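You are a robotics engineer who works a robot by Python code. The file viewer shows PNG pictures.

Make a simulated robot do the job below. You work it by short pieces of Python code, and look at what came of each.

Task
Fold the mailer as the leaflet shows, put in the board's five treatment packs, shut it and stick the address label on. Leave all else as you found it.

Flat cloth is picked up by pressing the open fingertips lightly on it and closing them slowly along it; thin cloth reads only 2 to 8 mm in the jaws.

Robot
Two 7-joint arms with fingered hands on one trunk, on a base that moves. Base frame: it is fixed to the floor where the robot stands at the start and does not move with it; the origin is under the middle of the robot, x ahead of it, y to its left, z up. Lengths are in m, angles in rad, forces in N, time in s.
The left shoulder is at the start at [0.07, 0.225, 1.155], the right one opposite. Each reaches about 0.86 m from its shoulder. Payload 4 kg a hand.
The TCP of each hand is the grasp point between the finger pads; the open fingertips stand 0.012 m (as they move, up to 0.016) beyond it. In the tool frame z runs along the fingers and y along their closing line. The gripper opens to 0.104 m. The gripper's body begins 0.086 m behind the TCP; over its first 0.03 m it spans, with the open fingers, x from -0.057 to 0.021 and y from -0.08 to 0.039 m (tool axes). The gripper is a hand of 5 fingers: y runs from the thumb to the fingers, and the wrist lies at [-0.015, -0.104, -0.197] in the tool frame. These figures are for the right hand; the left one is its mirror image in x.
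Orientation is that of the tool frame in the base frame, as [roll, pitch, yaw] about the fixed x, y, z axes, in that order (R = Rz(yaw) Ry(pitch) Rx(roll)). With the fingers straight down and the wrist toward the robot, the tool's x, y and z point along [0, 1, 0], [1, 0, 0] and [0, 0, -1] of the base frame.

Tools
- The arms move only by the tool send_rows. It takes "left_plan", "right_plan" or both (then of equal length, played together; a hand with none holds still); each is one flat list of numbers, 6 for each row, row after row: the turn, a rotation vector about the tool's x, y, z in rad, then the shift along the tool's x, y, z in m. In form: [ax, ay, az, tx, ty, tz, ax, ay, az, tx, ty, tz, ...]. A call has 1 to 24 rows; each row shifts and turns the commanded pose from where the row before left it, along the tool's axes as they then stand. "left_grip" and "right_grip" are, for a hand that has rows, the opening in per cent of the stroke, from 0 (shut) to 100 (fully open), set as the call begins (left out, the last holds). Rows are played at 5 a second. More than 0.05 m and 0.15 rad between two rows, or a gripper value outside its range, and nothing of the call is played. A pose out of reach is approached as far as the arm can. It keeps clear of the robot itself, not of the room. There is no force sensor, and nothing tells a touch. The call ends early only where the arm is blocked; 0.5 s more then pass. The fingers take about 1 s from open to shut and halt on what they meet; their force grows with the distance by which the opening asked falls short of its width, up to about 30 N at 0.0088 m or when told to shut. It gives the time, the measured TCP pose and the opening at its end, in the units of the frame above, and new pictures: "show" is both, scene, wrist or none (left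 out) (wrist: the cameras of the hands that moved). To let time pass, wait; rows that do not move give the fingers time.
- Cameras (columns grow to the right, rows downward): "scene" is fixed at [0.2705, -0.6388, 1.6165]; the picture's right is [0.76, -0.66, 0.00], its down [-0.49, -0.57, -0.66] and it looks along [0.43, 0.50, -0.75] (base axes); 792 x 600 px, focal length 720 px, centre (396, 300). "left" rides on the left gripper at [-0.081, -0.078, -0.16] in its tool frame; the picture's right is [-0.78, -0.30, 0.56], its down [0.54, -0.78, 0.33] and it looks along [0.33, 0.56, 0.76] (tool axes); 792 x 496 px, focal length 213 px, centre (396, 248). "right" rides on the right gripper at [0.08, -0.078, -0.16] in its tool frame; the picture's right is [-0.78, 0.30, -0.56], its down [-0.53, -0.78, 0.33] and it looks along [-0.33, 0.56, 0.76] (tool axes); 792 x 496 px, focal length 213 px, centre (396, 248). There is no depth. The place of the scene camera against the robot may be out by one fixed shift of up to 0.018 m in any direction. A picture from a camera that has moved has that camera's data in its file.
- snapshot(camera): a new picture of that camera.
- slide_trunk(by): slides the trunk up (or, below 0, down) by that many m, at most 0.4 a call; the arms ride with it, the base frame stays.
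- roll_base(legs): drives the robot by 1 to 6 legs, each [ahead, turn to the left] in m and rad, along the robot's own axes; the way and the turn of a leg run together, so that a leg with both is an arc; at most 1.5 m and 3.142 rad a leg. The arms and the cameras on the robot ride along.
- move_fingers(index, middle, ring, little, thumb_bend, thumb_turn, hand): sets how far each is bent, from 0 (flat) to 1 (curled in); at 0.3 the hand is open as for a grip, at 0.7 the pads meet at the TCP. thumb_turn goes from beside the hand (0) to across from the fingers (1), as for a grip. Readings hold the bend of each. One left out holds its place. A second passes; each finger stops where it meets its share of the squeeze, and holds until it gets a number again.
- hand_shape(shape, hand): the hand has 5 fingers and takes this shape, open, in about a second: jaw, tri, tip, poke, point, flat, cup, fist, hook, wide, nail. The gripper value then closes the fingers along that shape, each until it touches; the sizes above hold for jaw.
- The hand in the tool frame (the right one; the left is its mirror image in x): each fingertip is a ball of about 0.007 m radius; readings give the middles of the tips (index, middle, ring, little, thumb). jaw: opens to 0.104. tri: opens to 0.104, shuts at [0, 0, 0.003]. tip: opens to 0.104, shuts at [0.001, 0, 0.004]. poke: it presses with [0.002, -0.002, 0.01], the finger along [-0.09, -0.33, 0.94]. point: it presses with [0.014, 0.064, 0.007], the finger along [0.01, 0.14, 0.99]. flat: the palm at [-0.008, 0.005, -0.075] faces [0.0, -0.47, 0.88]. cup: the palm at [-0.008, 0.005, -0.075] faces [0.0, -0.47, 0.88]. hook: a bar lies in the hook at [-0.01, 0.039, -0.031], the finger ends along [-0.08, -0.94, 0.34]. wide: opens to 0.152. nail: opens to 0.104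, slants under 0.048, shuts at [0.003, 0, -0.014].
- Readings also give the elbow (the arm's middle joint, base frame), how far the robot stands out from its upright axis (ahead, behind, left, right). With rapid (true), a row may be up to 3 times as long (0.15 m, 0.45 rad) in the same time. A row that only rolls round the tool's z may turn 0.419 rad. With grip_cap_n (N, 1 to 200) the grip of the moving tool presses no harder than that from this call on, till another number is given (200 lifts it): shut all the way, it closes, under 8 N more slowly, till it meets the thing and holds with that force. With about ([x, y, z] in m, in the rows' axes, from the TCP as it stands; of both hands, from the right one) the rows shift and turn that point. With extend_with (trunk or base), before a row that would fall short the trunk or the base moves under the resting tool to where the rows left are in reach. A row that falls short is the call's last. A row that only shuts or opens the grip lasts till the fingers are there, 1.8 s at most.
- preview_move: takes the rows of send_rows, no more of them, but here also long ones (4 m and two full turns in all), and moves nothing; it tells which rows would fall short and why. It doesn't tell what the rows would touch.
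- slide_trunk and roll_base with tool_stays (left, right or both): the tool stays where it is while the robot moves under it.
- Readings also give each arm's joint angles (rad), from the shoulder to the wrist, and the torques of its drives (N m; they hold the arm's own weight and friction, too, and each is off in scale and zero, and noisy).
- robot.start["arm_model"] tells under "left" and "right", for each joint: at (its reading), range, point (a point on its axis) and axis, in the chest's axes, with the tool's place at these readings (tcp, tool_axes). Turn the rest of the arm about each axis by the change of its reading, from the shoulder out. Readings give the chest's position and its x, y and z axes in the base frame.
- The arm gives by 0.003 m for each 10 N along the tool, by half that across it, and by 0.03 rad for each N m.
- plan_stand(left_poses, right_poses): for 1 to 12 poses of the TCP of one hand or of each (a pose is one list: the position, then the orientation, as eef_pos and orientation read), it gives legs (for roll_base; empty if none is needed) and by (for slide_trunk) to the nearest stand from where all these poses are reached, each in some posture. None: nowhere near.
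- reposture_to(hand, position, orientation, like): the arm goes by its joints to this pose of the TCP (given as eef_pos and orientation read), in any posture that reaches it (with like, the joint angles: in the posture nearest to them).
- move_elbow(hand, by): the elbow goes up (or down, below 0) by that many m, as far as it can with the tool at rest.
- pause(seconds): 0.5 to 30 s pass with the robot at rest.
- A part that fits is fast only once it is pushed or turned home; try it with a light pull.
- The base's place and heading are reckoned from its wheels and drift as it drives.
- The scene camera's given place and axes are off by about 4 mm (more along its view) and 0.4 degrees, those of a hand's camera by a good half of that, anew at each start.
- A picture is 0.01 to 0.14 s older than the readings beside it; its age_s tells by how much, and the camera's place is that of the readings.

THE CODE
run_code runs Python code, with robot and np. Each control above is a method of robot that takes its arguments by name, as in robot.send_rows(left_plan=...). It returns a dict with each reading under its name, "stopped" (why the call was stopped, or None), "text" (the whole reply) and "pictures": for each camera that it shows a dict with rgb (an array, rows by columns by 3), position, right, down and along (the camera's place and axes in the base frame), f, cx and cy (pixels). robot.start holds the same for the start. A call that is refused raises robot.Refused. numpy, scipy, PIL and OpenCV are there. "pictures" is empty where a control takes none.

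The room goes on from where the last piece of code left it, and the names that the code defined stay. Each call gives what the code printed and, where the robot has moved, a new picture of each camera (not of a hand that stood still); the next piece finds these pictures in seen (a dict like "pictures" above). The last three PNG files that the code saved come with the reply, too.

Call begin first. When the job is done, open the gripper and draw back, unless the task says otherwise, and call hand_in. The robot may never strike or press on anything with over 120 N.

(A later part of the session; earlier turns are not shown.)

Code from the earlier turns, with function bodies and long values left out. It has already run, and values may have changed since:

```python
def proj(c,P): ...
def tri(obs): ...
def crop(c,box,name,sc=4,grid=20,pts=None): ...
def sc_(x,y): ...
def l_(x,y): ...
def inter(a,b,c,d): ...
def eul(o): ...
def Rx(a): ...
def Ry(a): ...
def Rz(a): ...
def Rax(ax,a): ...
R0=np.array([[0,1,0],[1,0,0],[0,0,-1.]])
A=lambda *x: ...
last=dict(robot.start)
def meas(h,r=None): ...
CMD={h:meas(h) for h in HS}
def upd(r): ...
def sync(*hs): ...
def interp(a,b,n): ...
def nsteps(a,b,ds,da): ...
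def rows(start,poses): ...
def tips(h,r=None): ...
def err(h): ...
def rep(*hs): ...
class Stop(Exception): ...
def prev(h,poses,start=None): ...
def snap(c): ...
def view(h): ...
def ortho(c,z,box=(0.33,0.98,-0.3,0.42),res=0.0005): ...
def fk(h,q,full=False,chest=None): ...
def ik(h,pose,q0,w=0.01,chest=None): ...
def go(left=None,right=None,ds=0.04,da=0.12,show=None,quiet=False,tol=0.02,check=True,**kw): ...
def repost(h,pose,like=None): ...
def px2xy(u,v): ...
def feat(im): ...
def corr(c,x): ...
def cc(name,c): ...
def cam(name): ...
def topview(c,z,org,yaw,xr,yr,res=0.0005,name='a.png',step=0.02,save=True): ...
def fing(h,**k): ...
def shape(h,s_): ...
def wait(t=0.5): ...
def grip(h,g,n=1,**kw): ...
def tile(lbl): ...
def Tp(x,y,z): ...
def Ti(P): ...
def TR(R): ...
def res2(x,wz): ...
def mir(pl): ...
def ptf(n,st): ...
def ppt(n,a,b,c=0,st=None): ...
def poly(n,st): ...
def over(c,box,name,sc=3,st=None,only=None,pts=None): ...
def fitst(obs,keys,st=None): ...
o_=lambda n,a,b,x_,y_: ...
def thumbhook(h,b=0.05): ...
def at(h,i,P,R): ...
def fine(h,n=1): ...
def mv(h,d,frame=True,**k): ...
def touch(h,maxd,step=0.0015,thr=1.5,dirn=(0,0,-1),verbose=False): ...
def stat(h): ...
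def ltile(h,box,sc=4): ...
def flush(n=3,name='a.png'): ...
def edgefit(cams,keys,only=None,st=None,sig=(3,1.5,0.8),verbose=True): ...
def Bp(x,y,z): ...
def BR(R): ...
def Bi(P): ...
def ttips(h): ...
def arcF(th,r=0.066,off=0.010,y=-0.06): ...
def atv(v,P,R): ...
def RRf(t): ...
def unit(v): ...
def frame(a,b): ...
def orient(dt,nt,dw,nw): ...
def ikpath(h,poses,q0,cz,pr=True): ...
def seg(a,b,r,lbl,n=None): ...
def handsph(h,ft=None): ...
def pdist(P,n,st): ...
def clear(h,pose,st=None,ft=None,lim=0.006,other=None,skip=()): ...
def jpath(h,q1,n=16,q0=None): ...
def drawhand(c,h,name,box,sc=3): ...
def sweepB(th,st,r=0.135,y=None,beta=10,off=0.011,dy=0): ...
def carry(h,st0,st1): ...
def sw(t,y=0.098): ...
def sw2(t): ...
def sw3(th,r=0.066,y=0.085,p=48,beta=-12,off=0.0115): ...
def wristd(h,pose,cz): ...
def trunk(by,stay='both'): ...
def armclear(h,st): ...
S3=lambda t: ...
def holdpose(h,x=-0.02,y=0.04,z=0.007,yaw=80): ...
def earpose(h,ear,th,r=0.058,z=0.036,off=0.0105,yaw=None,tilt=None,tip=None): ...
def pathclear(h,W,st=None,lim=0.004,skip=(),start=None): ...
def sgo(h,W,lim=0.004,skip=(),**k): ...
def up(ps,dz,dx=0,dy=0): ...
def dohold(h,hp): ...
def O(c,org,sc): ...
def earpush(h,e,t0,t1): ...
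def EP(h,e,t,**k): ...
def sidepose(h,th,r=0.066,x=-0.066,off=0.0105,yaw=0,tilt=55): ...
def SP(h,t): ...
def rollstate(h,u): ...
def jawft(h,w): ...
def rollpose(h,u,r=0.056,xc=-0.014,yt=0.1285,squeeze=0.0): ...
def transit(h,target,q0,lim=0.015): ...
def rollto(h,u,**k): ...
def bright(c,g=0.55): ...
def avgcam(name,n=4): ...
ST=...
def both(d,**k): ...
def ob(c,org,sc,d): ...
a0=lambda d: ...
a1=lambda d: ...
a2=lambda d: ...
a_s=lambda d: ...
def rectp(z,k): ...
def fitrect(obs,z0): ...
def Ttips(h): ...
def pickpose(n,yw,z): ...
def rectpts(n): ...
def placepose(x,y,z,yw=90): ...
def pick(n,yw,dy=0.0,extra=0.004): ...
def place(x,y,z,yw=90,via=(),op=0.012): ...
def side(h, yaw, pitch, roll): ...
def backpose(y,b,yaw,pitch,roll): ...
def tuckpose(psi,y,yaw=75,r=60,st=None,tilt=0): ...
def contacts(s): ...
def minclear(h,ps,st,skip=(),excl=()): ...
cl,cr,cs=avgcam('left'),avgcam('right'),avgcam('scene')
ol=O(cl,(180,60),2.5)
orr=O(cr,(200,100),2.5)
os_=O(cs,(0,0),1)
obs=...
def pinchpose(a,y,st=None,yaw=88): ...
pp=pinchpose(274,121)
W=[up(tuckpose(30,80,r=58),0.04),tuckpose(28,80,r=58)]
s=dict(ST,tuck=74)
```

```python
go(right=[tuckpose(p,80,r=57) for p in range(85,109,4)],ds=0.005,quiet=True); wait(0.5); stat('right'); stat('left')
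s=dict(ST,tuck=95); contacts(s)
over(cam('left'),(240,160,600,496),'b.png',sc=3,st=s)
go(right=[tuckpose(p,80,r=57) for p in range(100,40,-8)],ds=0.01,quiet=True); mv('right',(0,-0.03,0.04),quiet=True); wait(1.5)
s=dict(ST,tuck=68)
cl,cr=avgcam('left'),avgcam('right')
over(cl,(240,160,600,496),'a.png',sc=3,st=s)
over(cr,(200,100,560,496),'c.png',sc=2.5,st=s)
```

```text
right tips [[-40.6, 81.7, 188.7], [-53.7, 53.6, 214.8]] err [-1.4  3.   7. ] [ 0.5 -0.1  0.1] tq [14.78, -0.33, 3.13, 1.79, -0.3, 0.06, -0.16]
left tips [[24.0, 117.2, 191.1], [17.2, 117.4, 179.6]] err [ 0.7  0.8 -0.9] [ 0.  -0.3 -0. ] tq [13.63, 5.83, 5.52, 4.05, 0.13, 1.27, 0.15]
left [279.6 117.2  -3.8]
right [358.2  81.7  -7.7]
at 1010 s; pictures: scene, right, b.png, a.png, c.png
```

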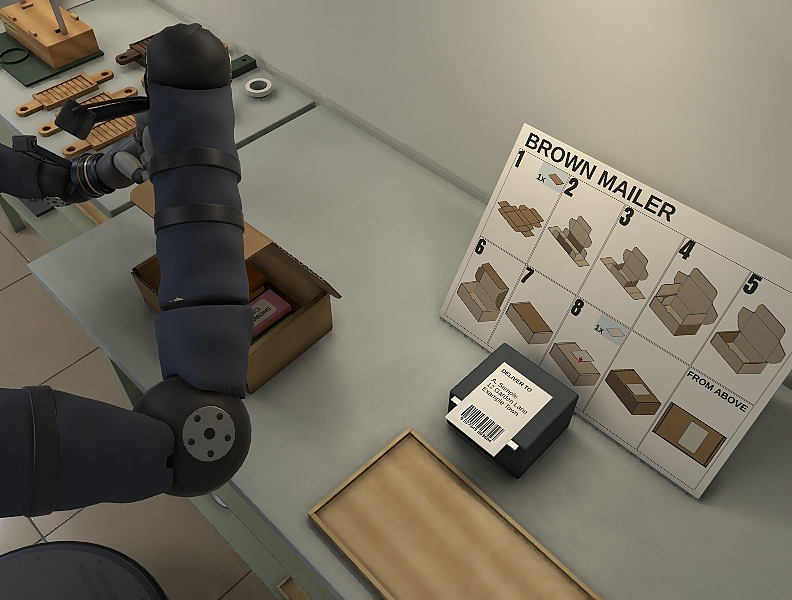

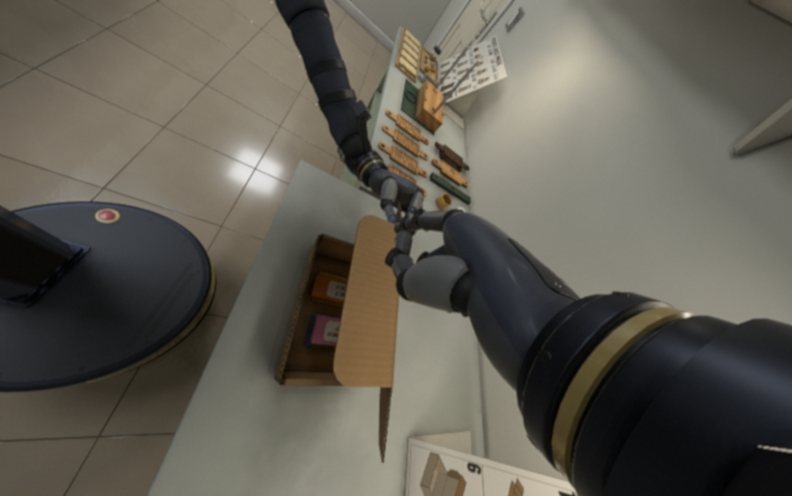

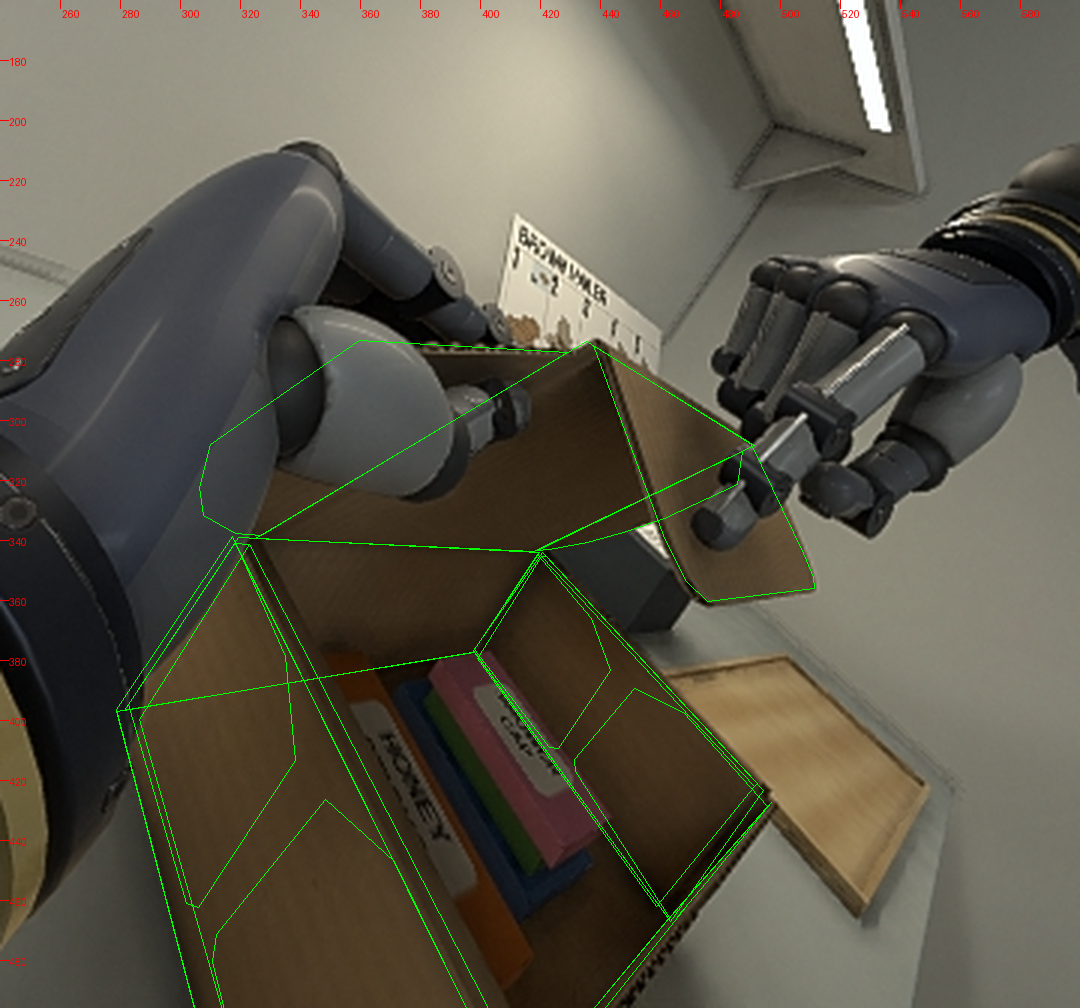

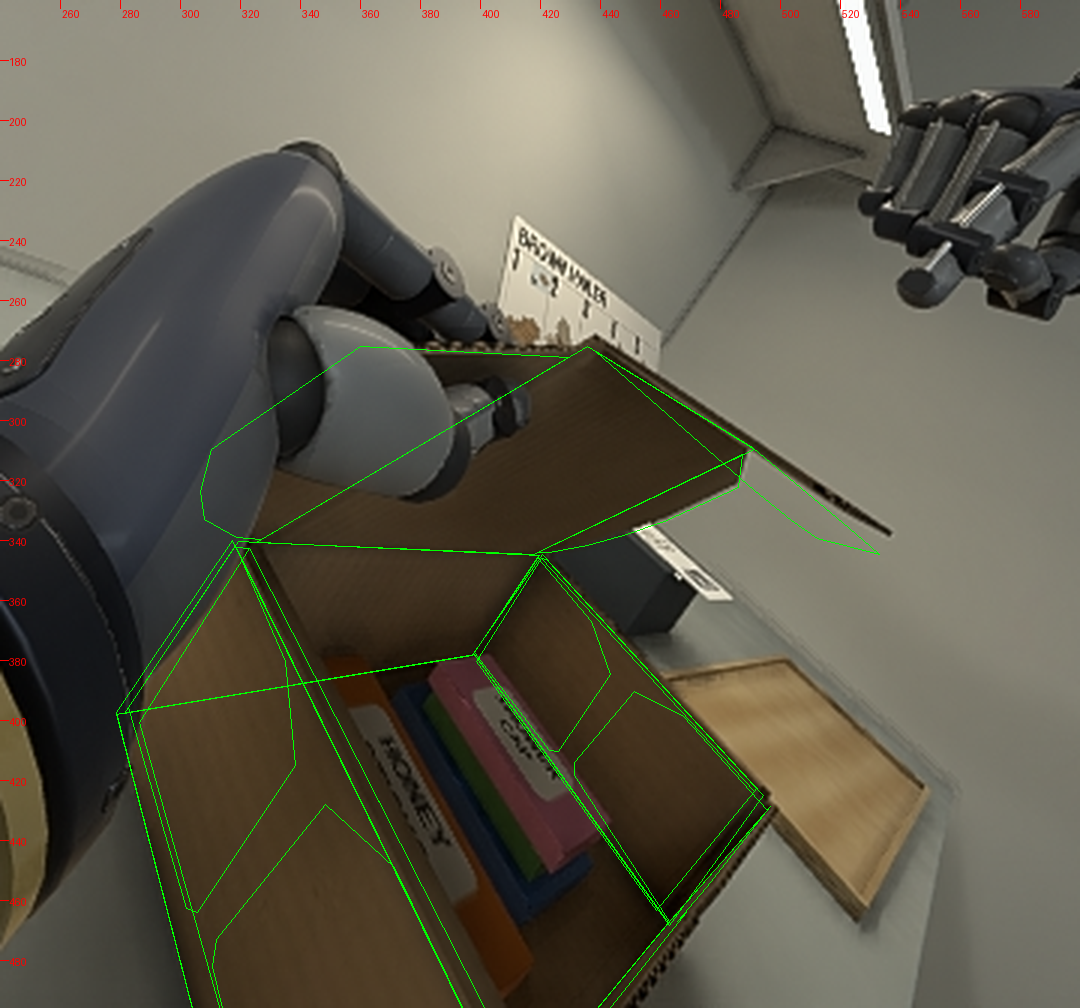

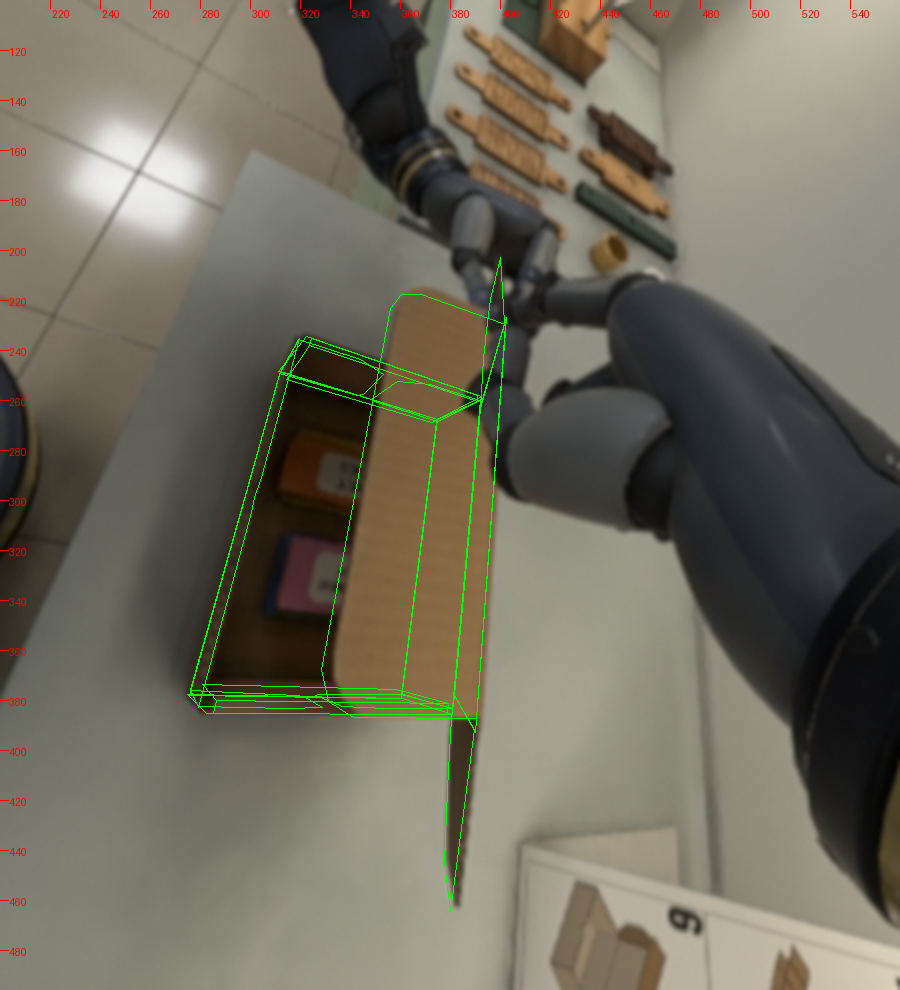

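```python
ST.update(tuck=61)
go(right=[up(CMD['right'],0.0,-0.10,-0.06)],quiet=True)
shape('right','jaw'); grip('right',40,n=5,grip_cap_n=200); wait(1)
def frontpose(y,z=0.048,tilt=10,st=None,yaw=0):
    R=BR(Rz(yaw)@Ry(-tilt)@R0); return (ppt('F',-76.5-z*1000,y*1000,-1.5,st=st)-R@A(0,0,0.003),R)
fp=frontpose(0.045)
print((fp[1]).round(2))
W=[up(fp,0.12,-0.07),up(fp,0.06,-0.02),up(fp,0.04,-0.005),fp]
print(pathclear('right',W,lim=0.008),prev('right',W)[:200])
```

```text
[[-0.12  0.98  0.17]
 [ 0.99  0.12  0.02]
 [ 0.    0.17 -0.98]]
{} every row is in reach
right fingertips at the last pose, as now bent (base frame): [[0.495, 0.064, 0.856], [0.497, 0.047, 0.856], [0.499, 0.032, 0.86], [0.501, 0.016, 0.872], [0.441, 0.052, 0.847]]
at 1015 s; pictures: scene, right
```

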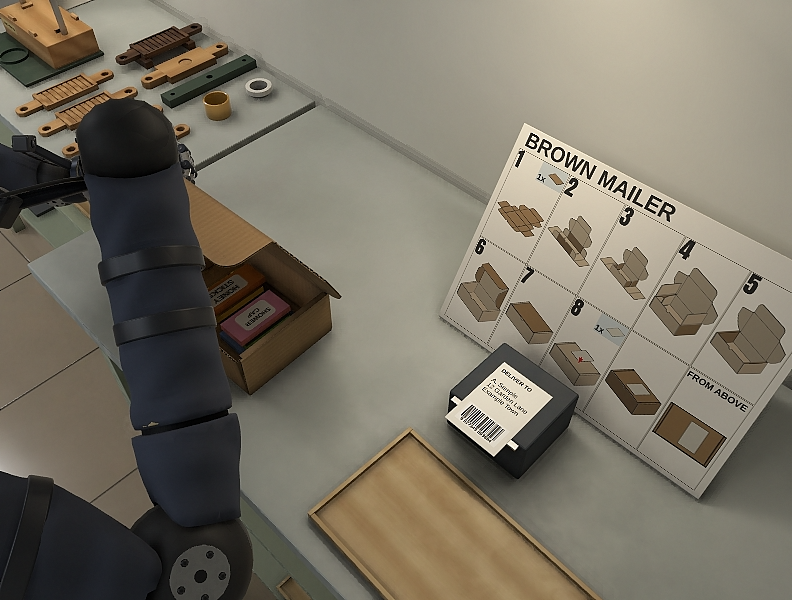

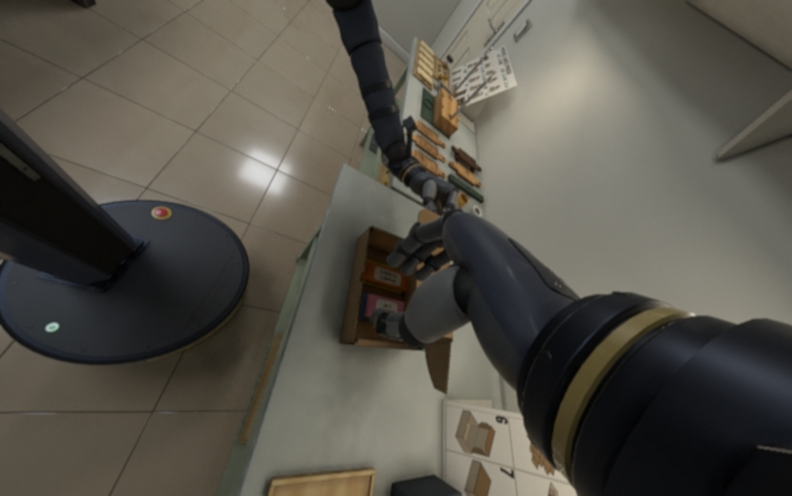

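```python
sgo('right',W[:2]); fine('right'); sgo('right',W[2:],ds=0.012); grip('right',0,n=2); wait(1); stat('right'); print(last['right_gripper_width'])
sync('left','right')
def relpose(ps,panel,st): 
    R,t=ptf(panel,st); return (R.T@(ps[0]-t),R.T@ps[1])
def abspose(rel,panel,st):
    R,t=ptf(panel,st); return (t+R@rel[0],R@rel[1])
relL=relpose(CMD['left'],'lid',ST); relR=relpose(CMD['right'],'base',ST)
SS=[dict(ST,x=ST['x']-0.07*u,lid=ST['lid']-62*u,B=89-3*min(1,3*u),yaw=ST['yaw']*(1-u)) for u in np.linspace(0,1,13)[1:]]
WL=[abspose(relL,'lid',s) for s in SS]; WR=[abspose(relR,'base',s) for s in SS]
print(prev('left',WL)[:300]); print(prev('right',WR)[:300]); print([(Ti(w[0])*1000).round().tolist() for w in WL[::3]+WL[-1:]])
```

```text
right tips [[-78.0, 51.6, 48.4], [-90.6, 44.8, 47.4]] err [1.5 0.2 0.2] [-0.   0.1  0.3] tq [12.6, -3.74, 3.69, 4.39, -1.49, 0.11, 0.09]
0.0
every row is in reach
left fingertips at the last pose, as now bent (base frame): [[0.636, 0.143, 0.971], [0.624, 0.143, 0.957], [0.615, 0.145, 0.946], [0.603, 0.157, 0.935], [0.622, 0.144, 0.974]]
every row is in reach
right fingertips at the last pose, as now bent (base frame): [[0.403, 0.06, 0.849], [0.405, 0.044, 0.85], [0.406, 0.026, 0.852], [0.406, 0.011, 0.864], [0.391, 0.053, 0.848]]
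[[36.0, 94.0, 190.0], [59.0, 94.0, 198.0], [75.0, 94.0, 195.0], [89.0, 93.0, 184.0], [97.0, 92.0, 172.0]]
at 1025 s; pictures: scene, right
```

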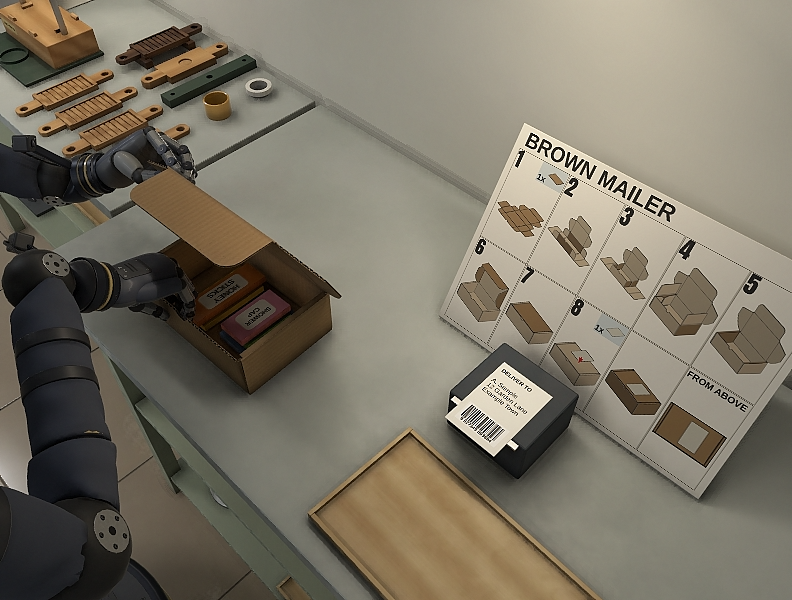

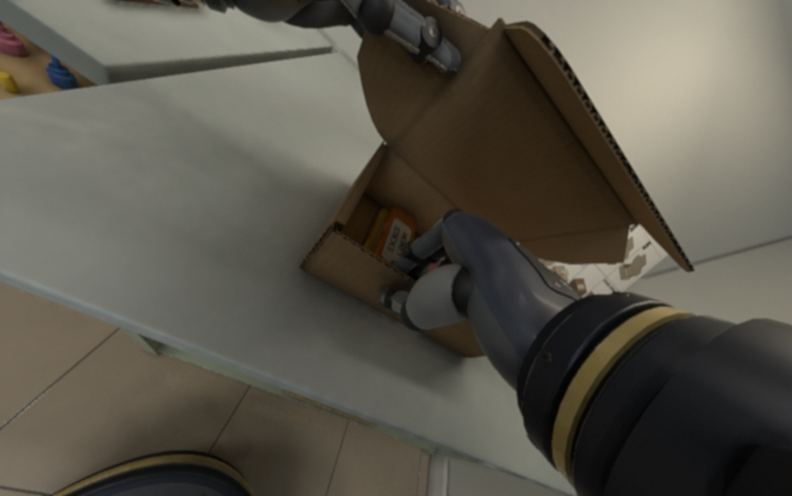

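```python
go(left=WL[:7],right=WR[:7],ds=0.006,da=0.05,quiet=True); wait(0.5); stat('left'); stat('right')
s=SS[6]
over(cam('scene'),(70,100,360,440),'a.png',sc=3,st=s)
over(cam('left'),(240,130,600,496),'b.png',sc=2.5,st=s)
```

```text
left tips [[74.8, 115.8, 196.1], [61.3, 116.6, 194.0]] err [ 0.1 -0.1 -2.4] [0.2 0.4 0.3] tq [13.88, 6.14, 6.53, 1.89, 0.11, 1.12, -0.01]
right tips [[-117.3, 56.1, 48.9], [-129.0, 50.9, 46.9]] err [-0.4  1.9 -0.5] [0.1 0.  0.5] tq [9.5, -2.54, 2.41, 3.83, -1.03, -0.41, 0.02]
at 1029 s; pictures: scene, right, left, a.png, b.png
```

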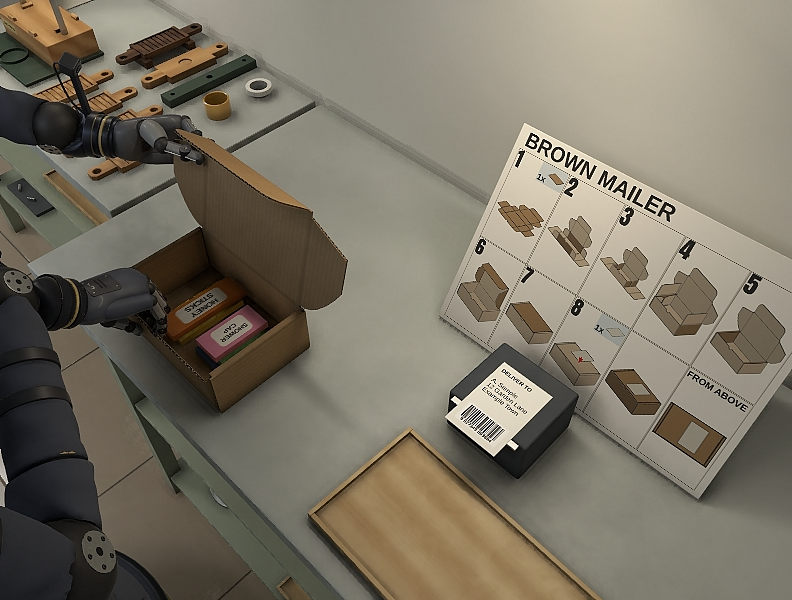

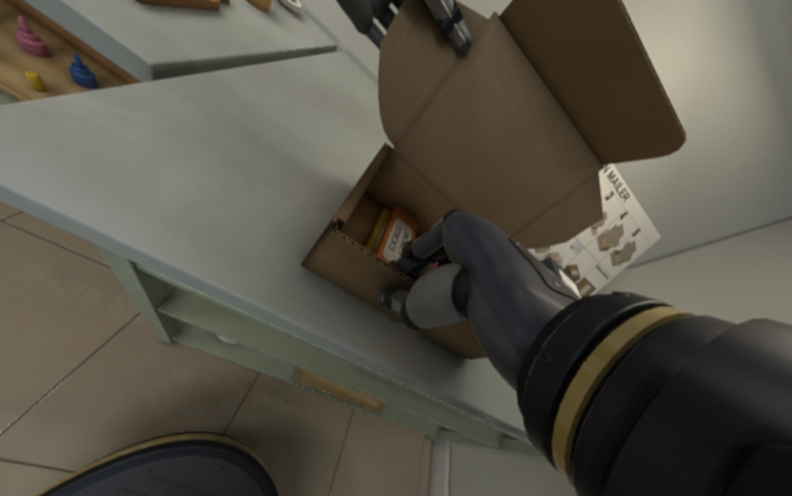

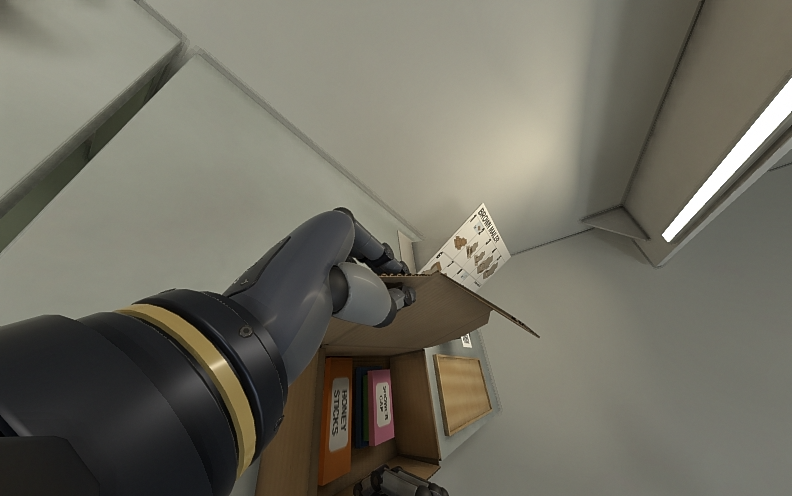

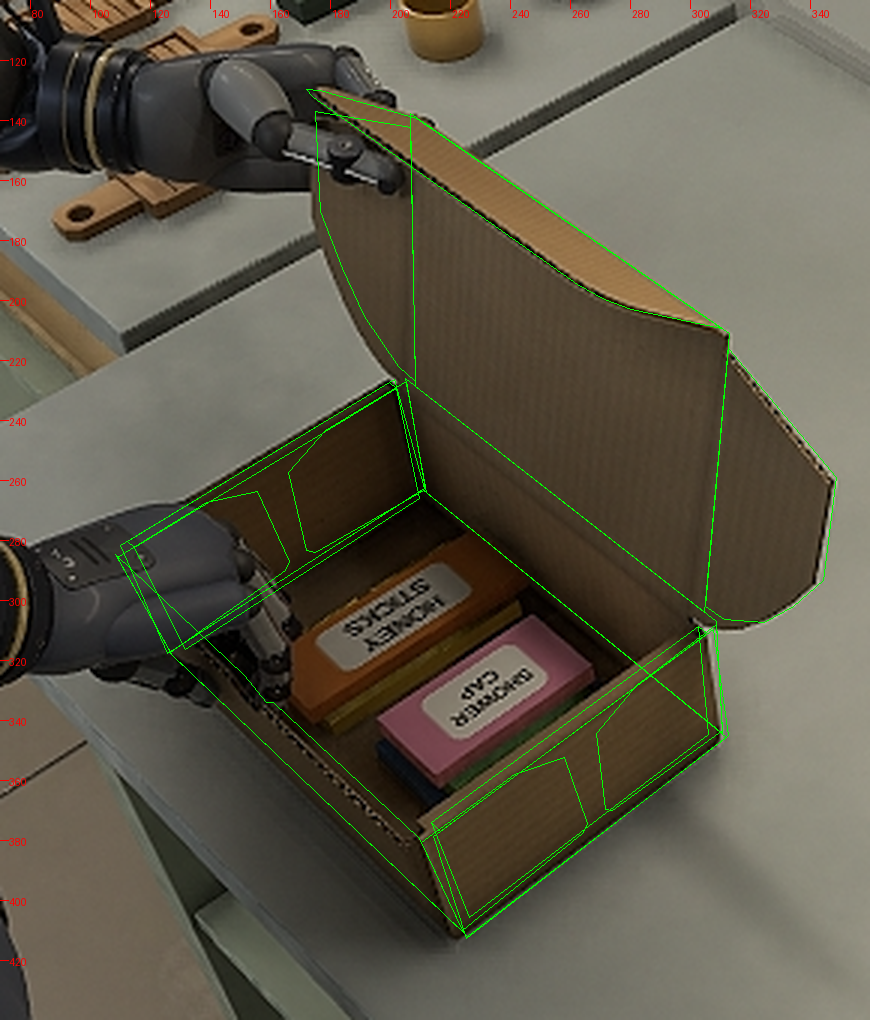

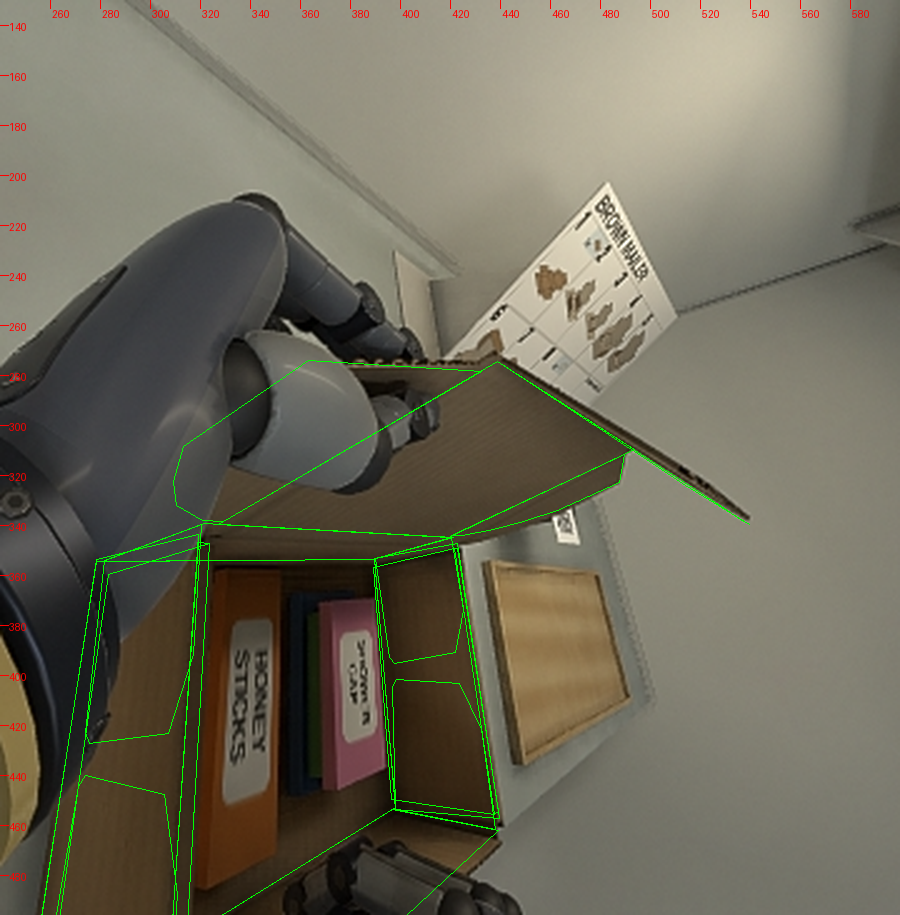

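```python
go(left=WL[7:],right=WR[7:],ds=0.006,da=0.05,quiet=True); wait(0.5); stat('left'); stat('right')
ST.update(SS[-1])
over(cam('scene'),(70,100,400,440),'a.png',sc=3)
WL2=[abspose(relL,'lid',dict(ST,lid=l,B=b)) for l,b in ((-28,86.5),(-22,87),(-16,87.5),(-10,88))]
go(left=WL2,ds=0.008,quiet=True); ST.update(lid=-10,B=88)
grip('left',60,n=5); wait(1)
go(left=up(CMD['left'],0,0,0.09),ds=0.02,quiet=True); wait(1)
over(cam('scene'),(70,100,400,440),'b.png',sc=3)
over(cam('left'),(240,130,600,496),'c.png',sc=2.5)
```

```text
left tips [[97.7, 113.3, 171.4], [85.2, 116.2, 173.8]] err [ 1.2  0.6 -2.1] [ 0.2 -0.1  0.2] tq [15.85, 2.93, 4.12, 0.09, -0.12, 0.75, 0.05]
right tips [[-145.1, 57.9, 47.7], [-156.3, 53.0, 47.0]] err [ 0.7  1.6 -0.4] [-0.1 -0.2  0.2] tq [7.56, -2.68, 1.27, 3.44, -0.6, -0.47, 0.04]
at 1040 s; pictures: scene, right, left, a.png, b.png, c.png
```

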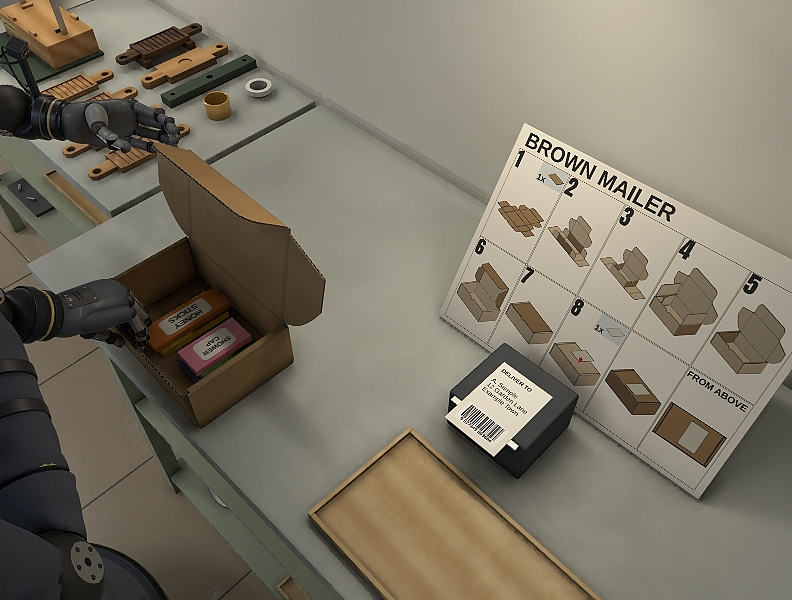

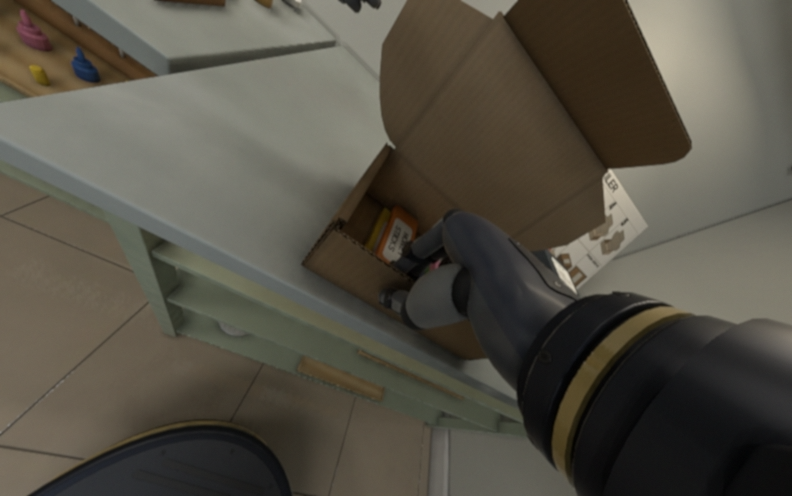

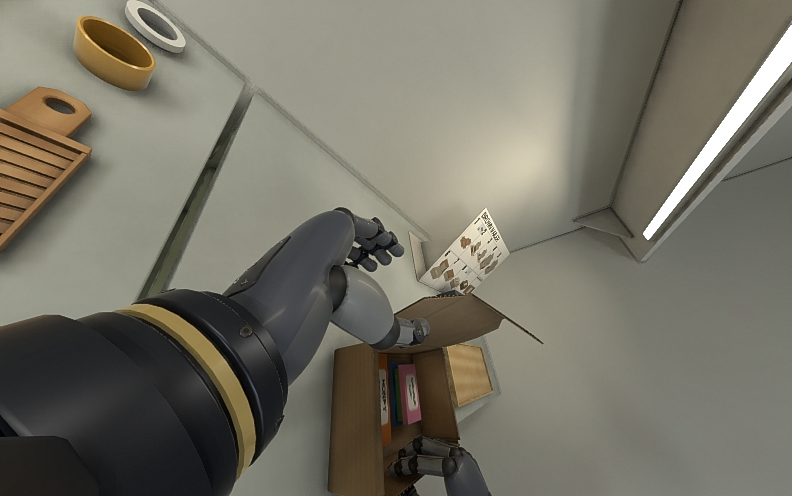

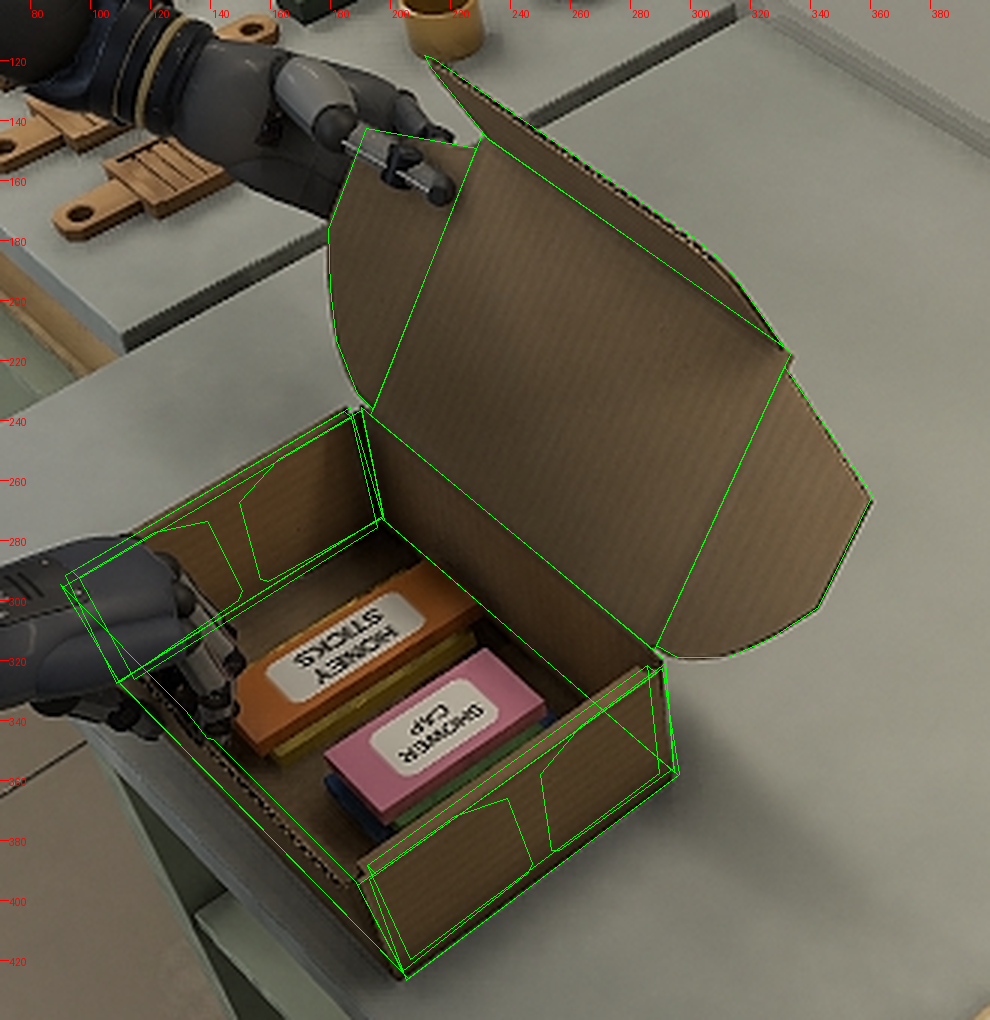

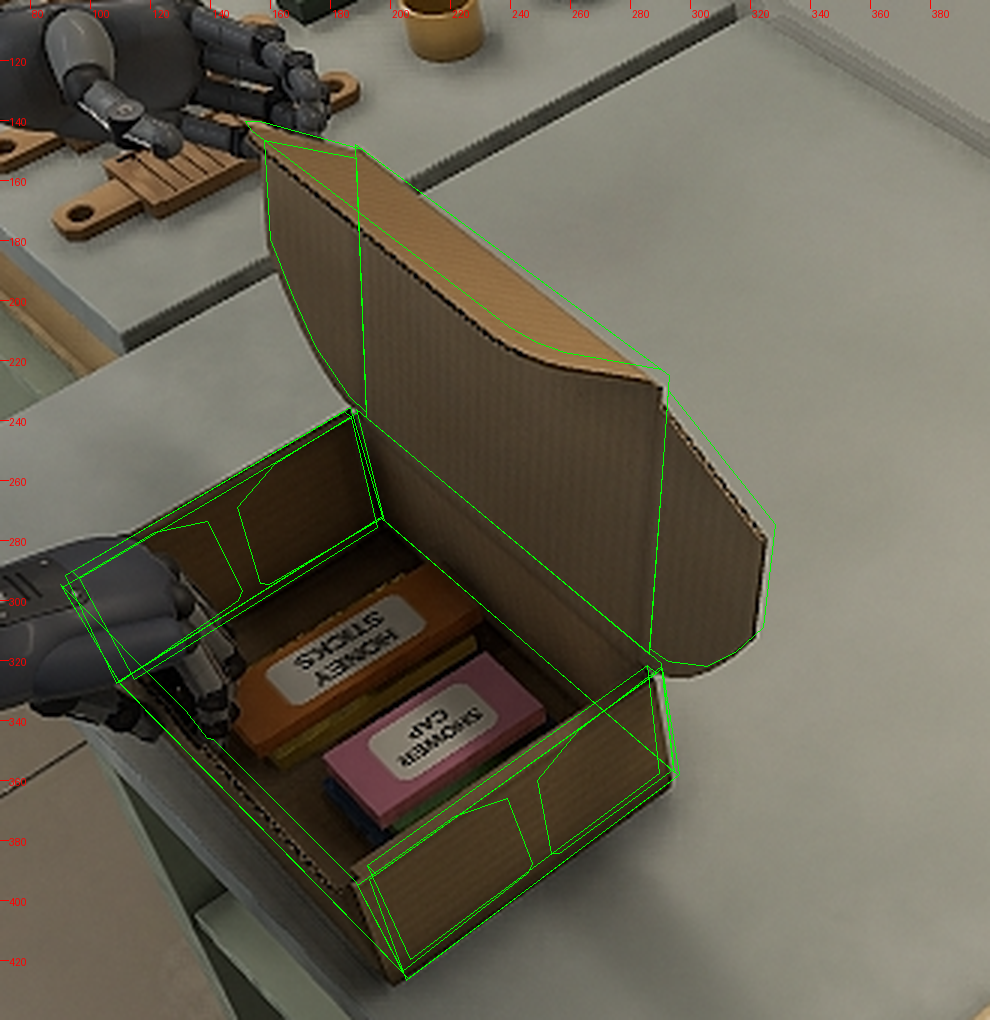

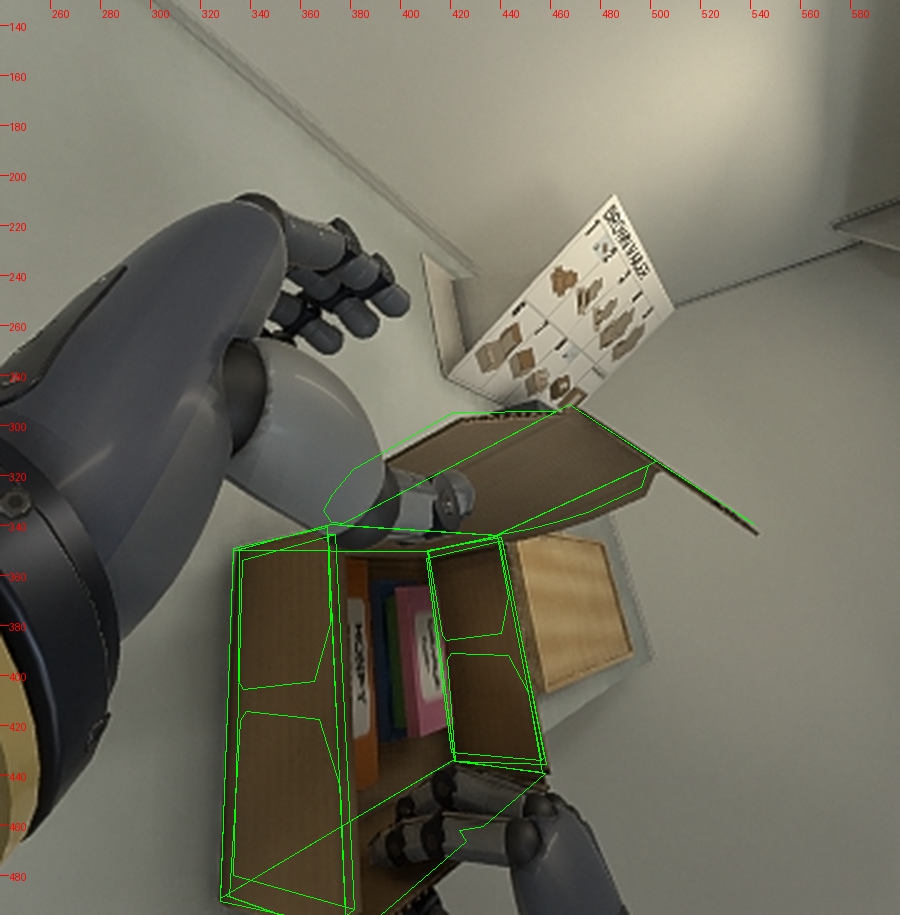

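```python
grip('right',45,n=4); wait(0.5)
go(right=up(CMD['right'],0.065),ds=0.02,quiet=True)
cs,cr=avgcam('scene'),avgcam('right')
os_=O(cs,(70,100),3)
crop(cs,(70,100,400,440),'a.png',sc=3); over(cr,(250,0,720,480),'b.png',sc=2.3)
grip('right',0,n=4); shape('left','point'); wait(1)
```

```text
at 1049 s; pictures: scene, right, left, a.png, b.png
```

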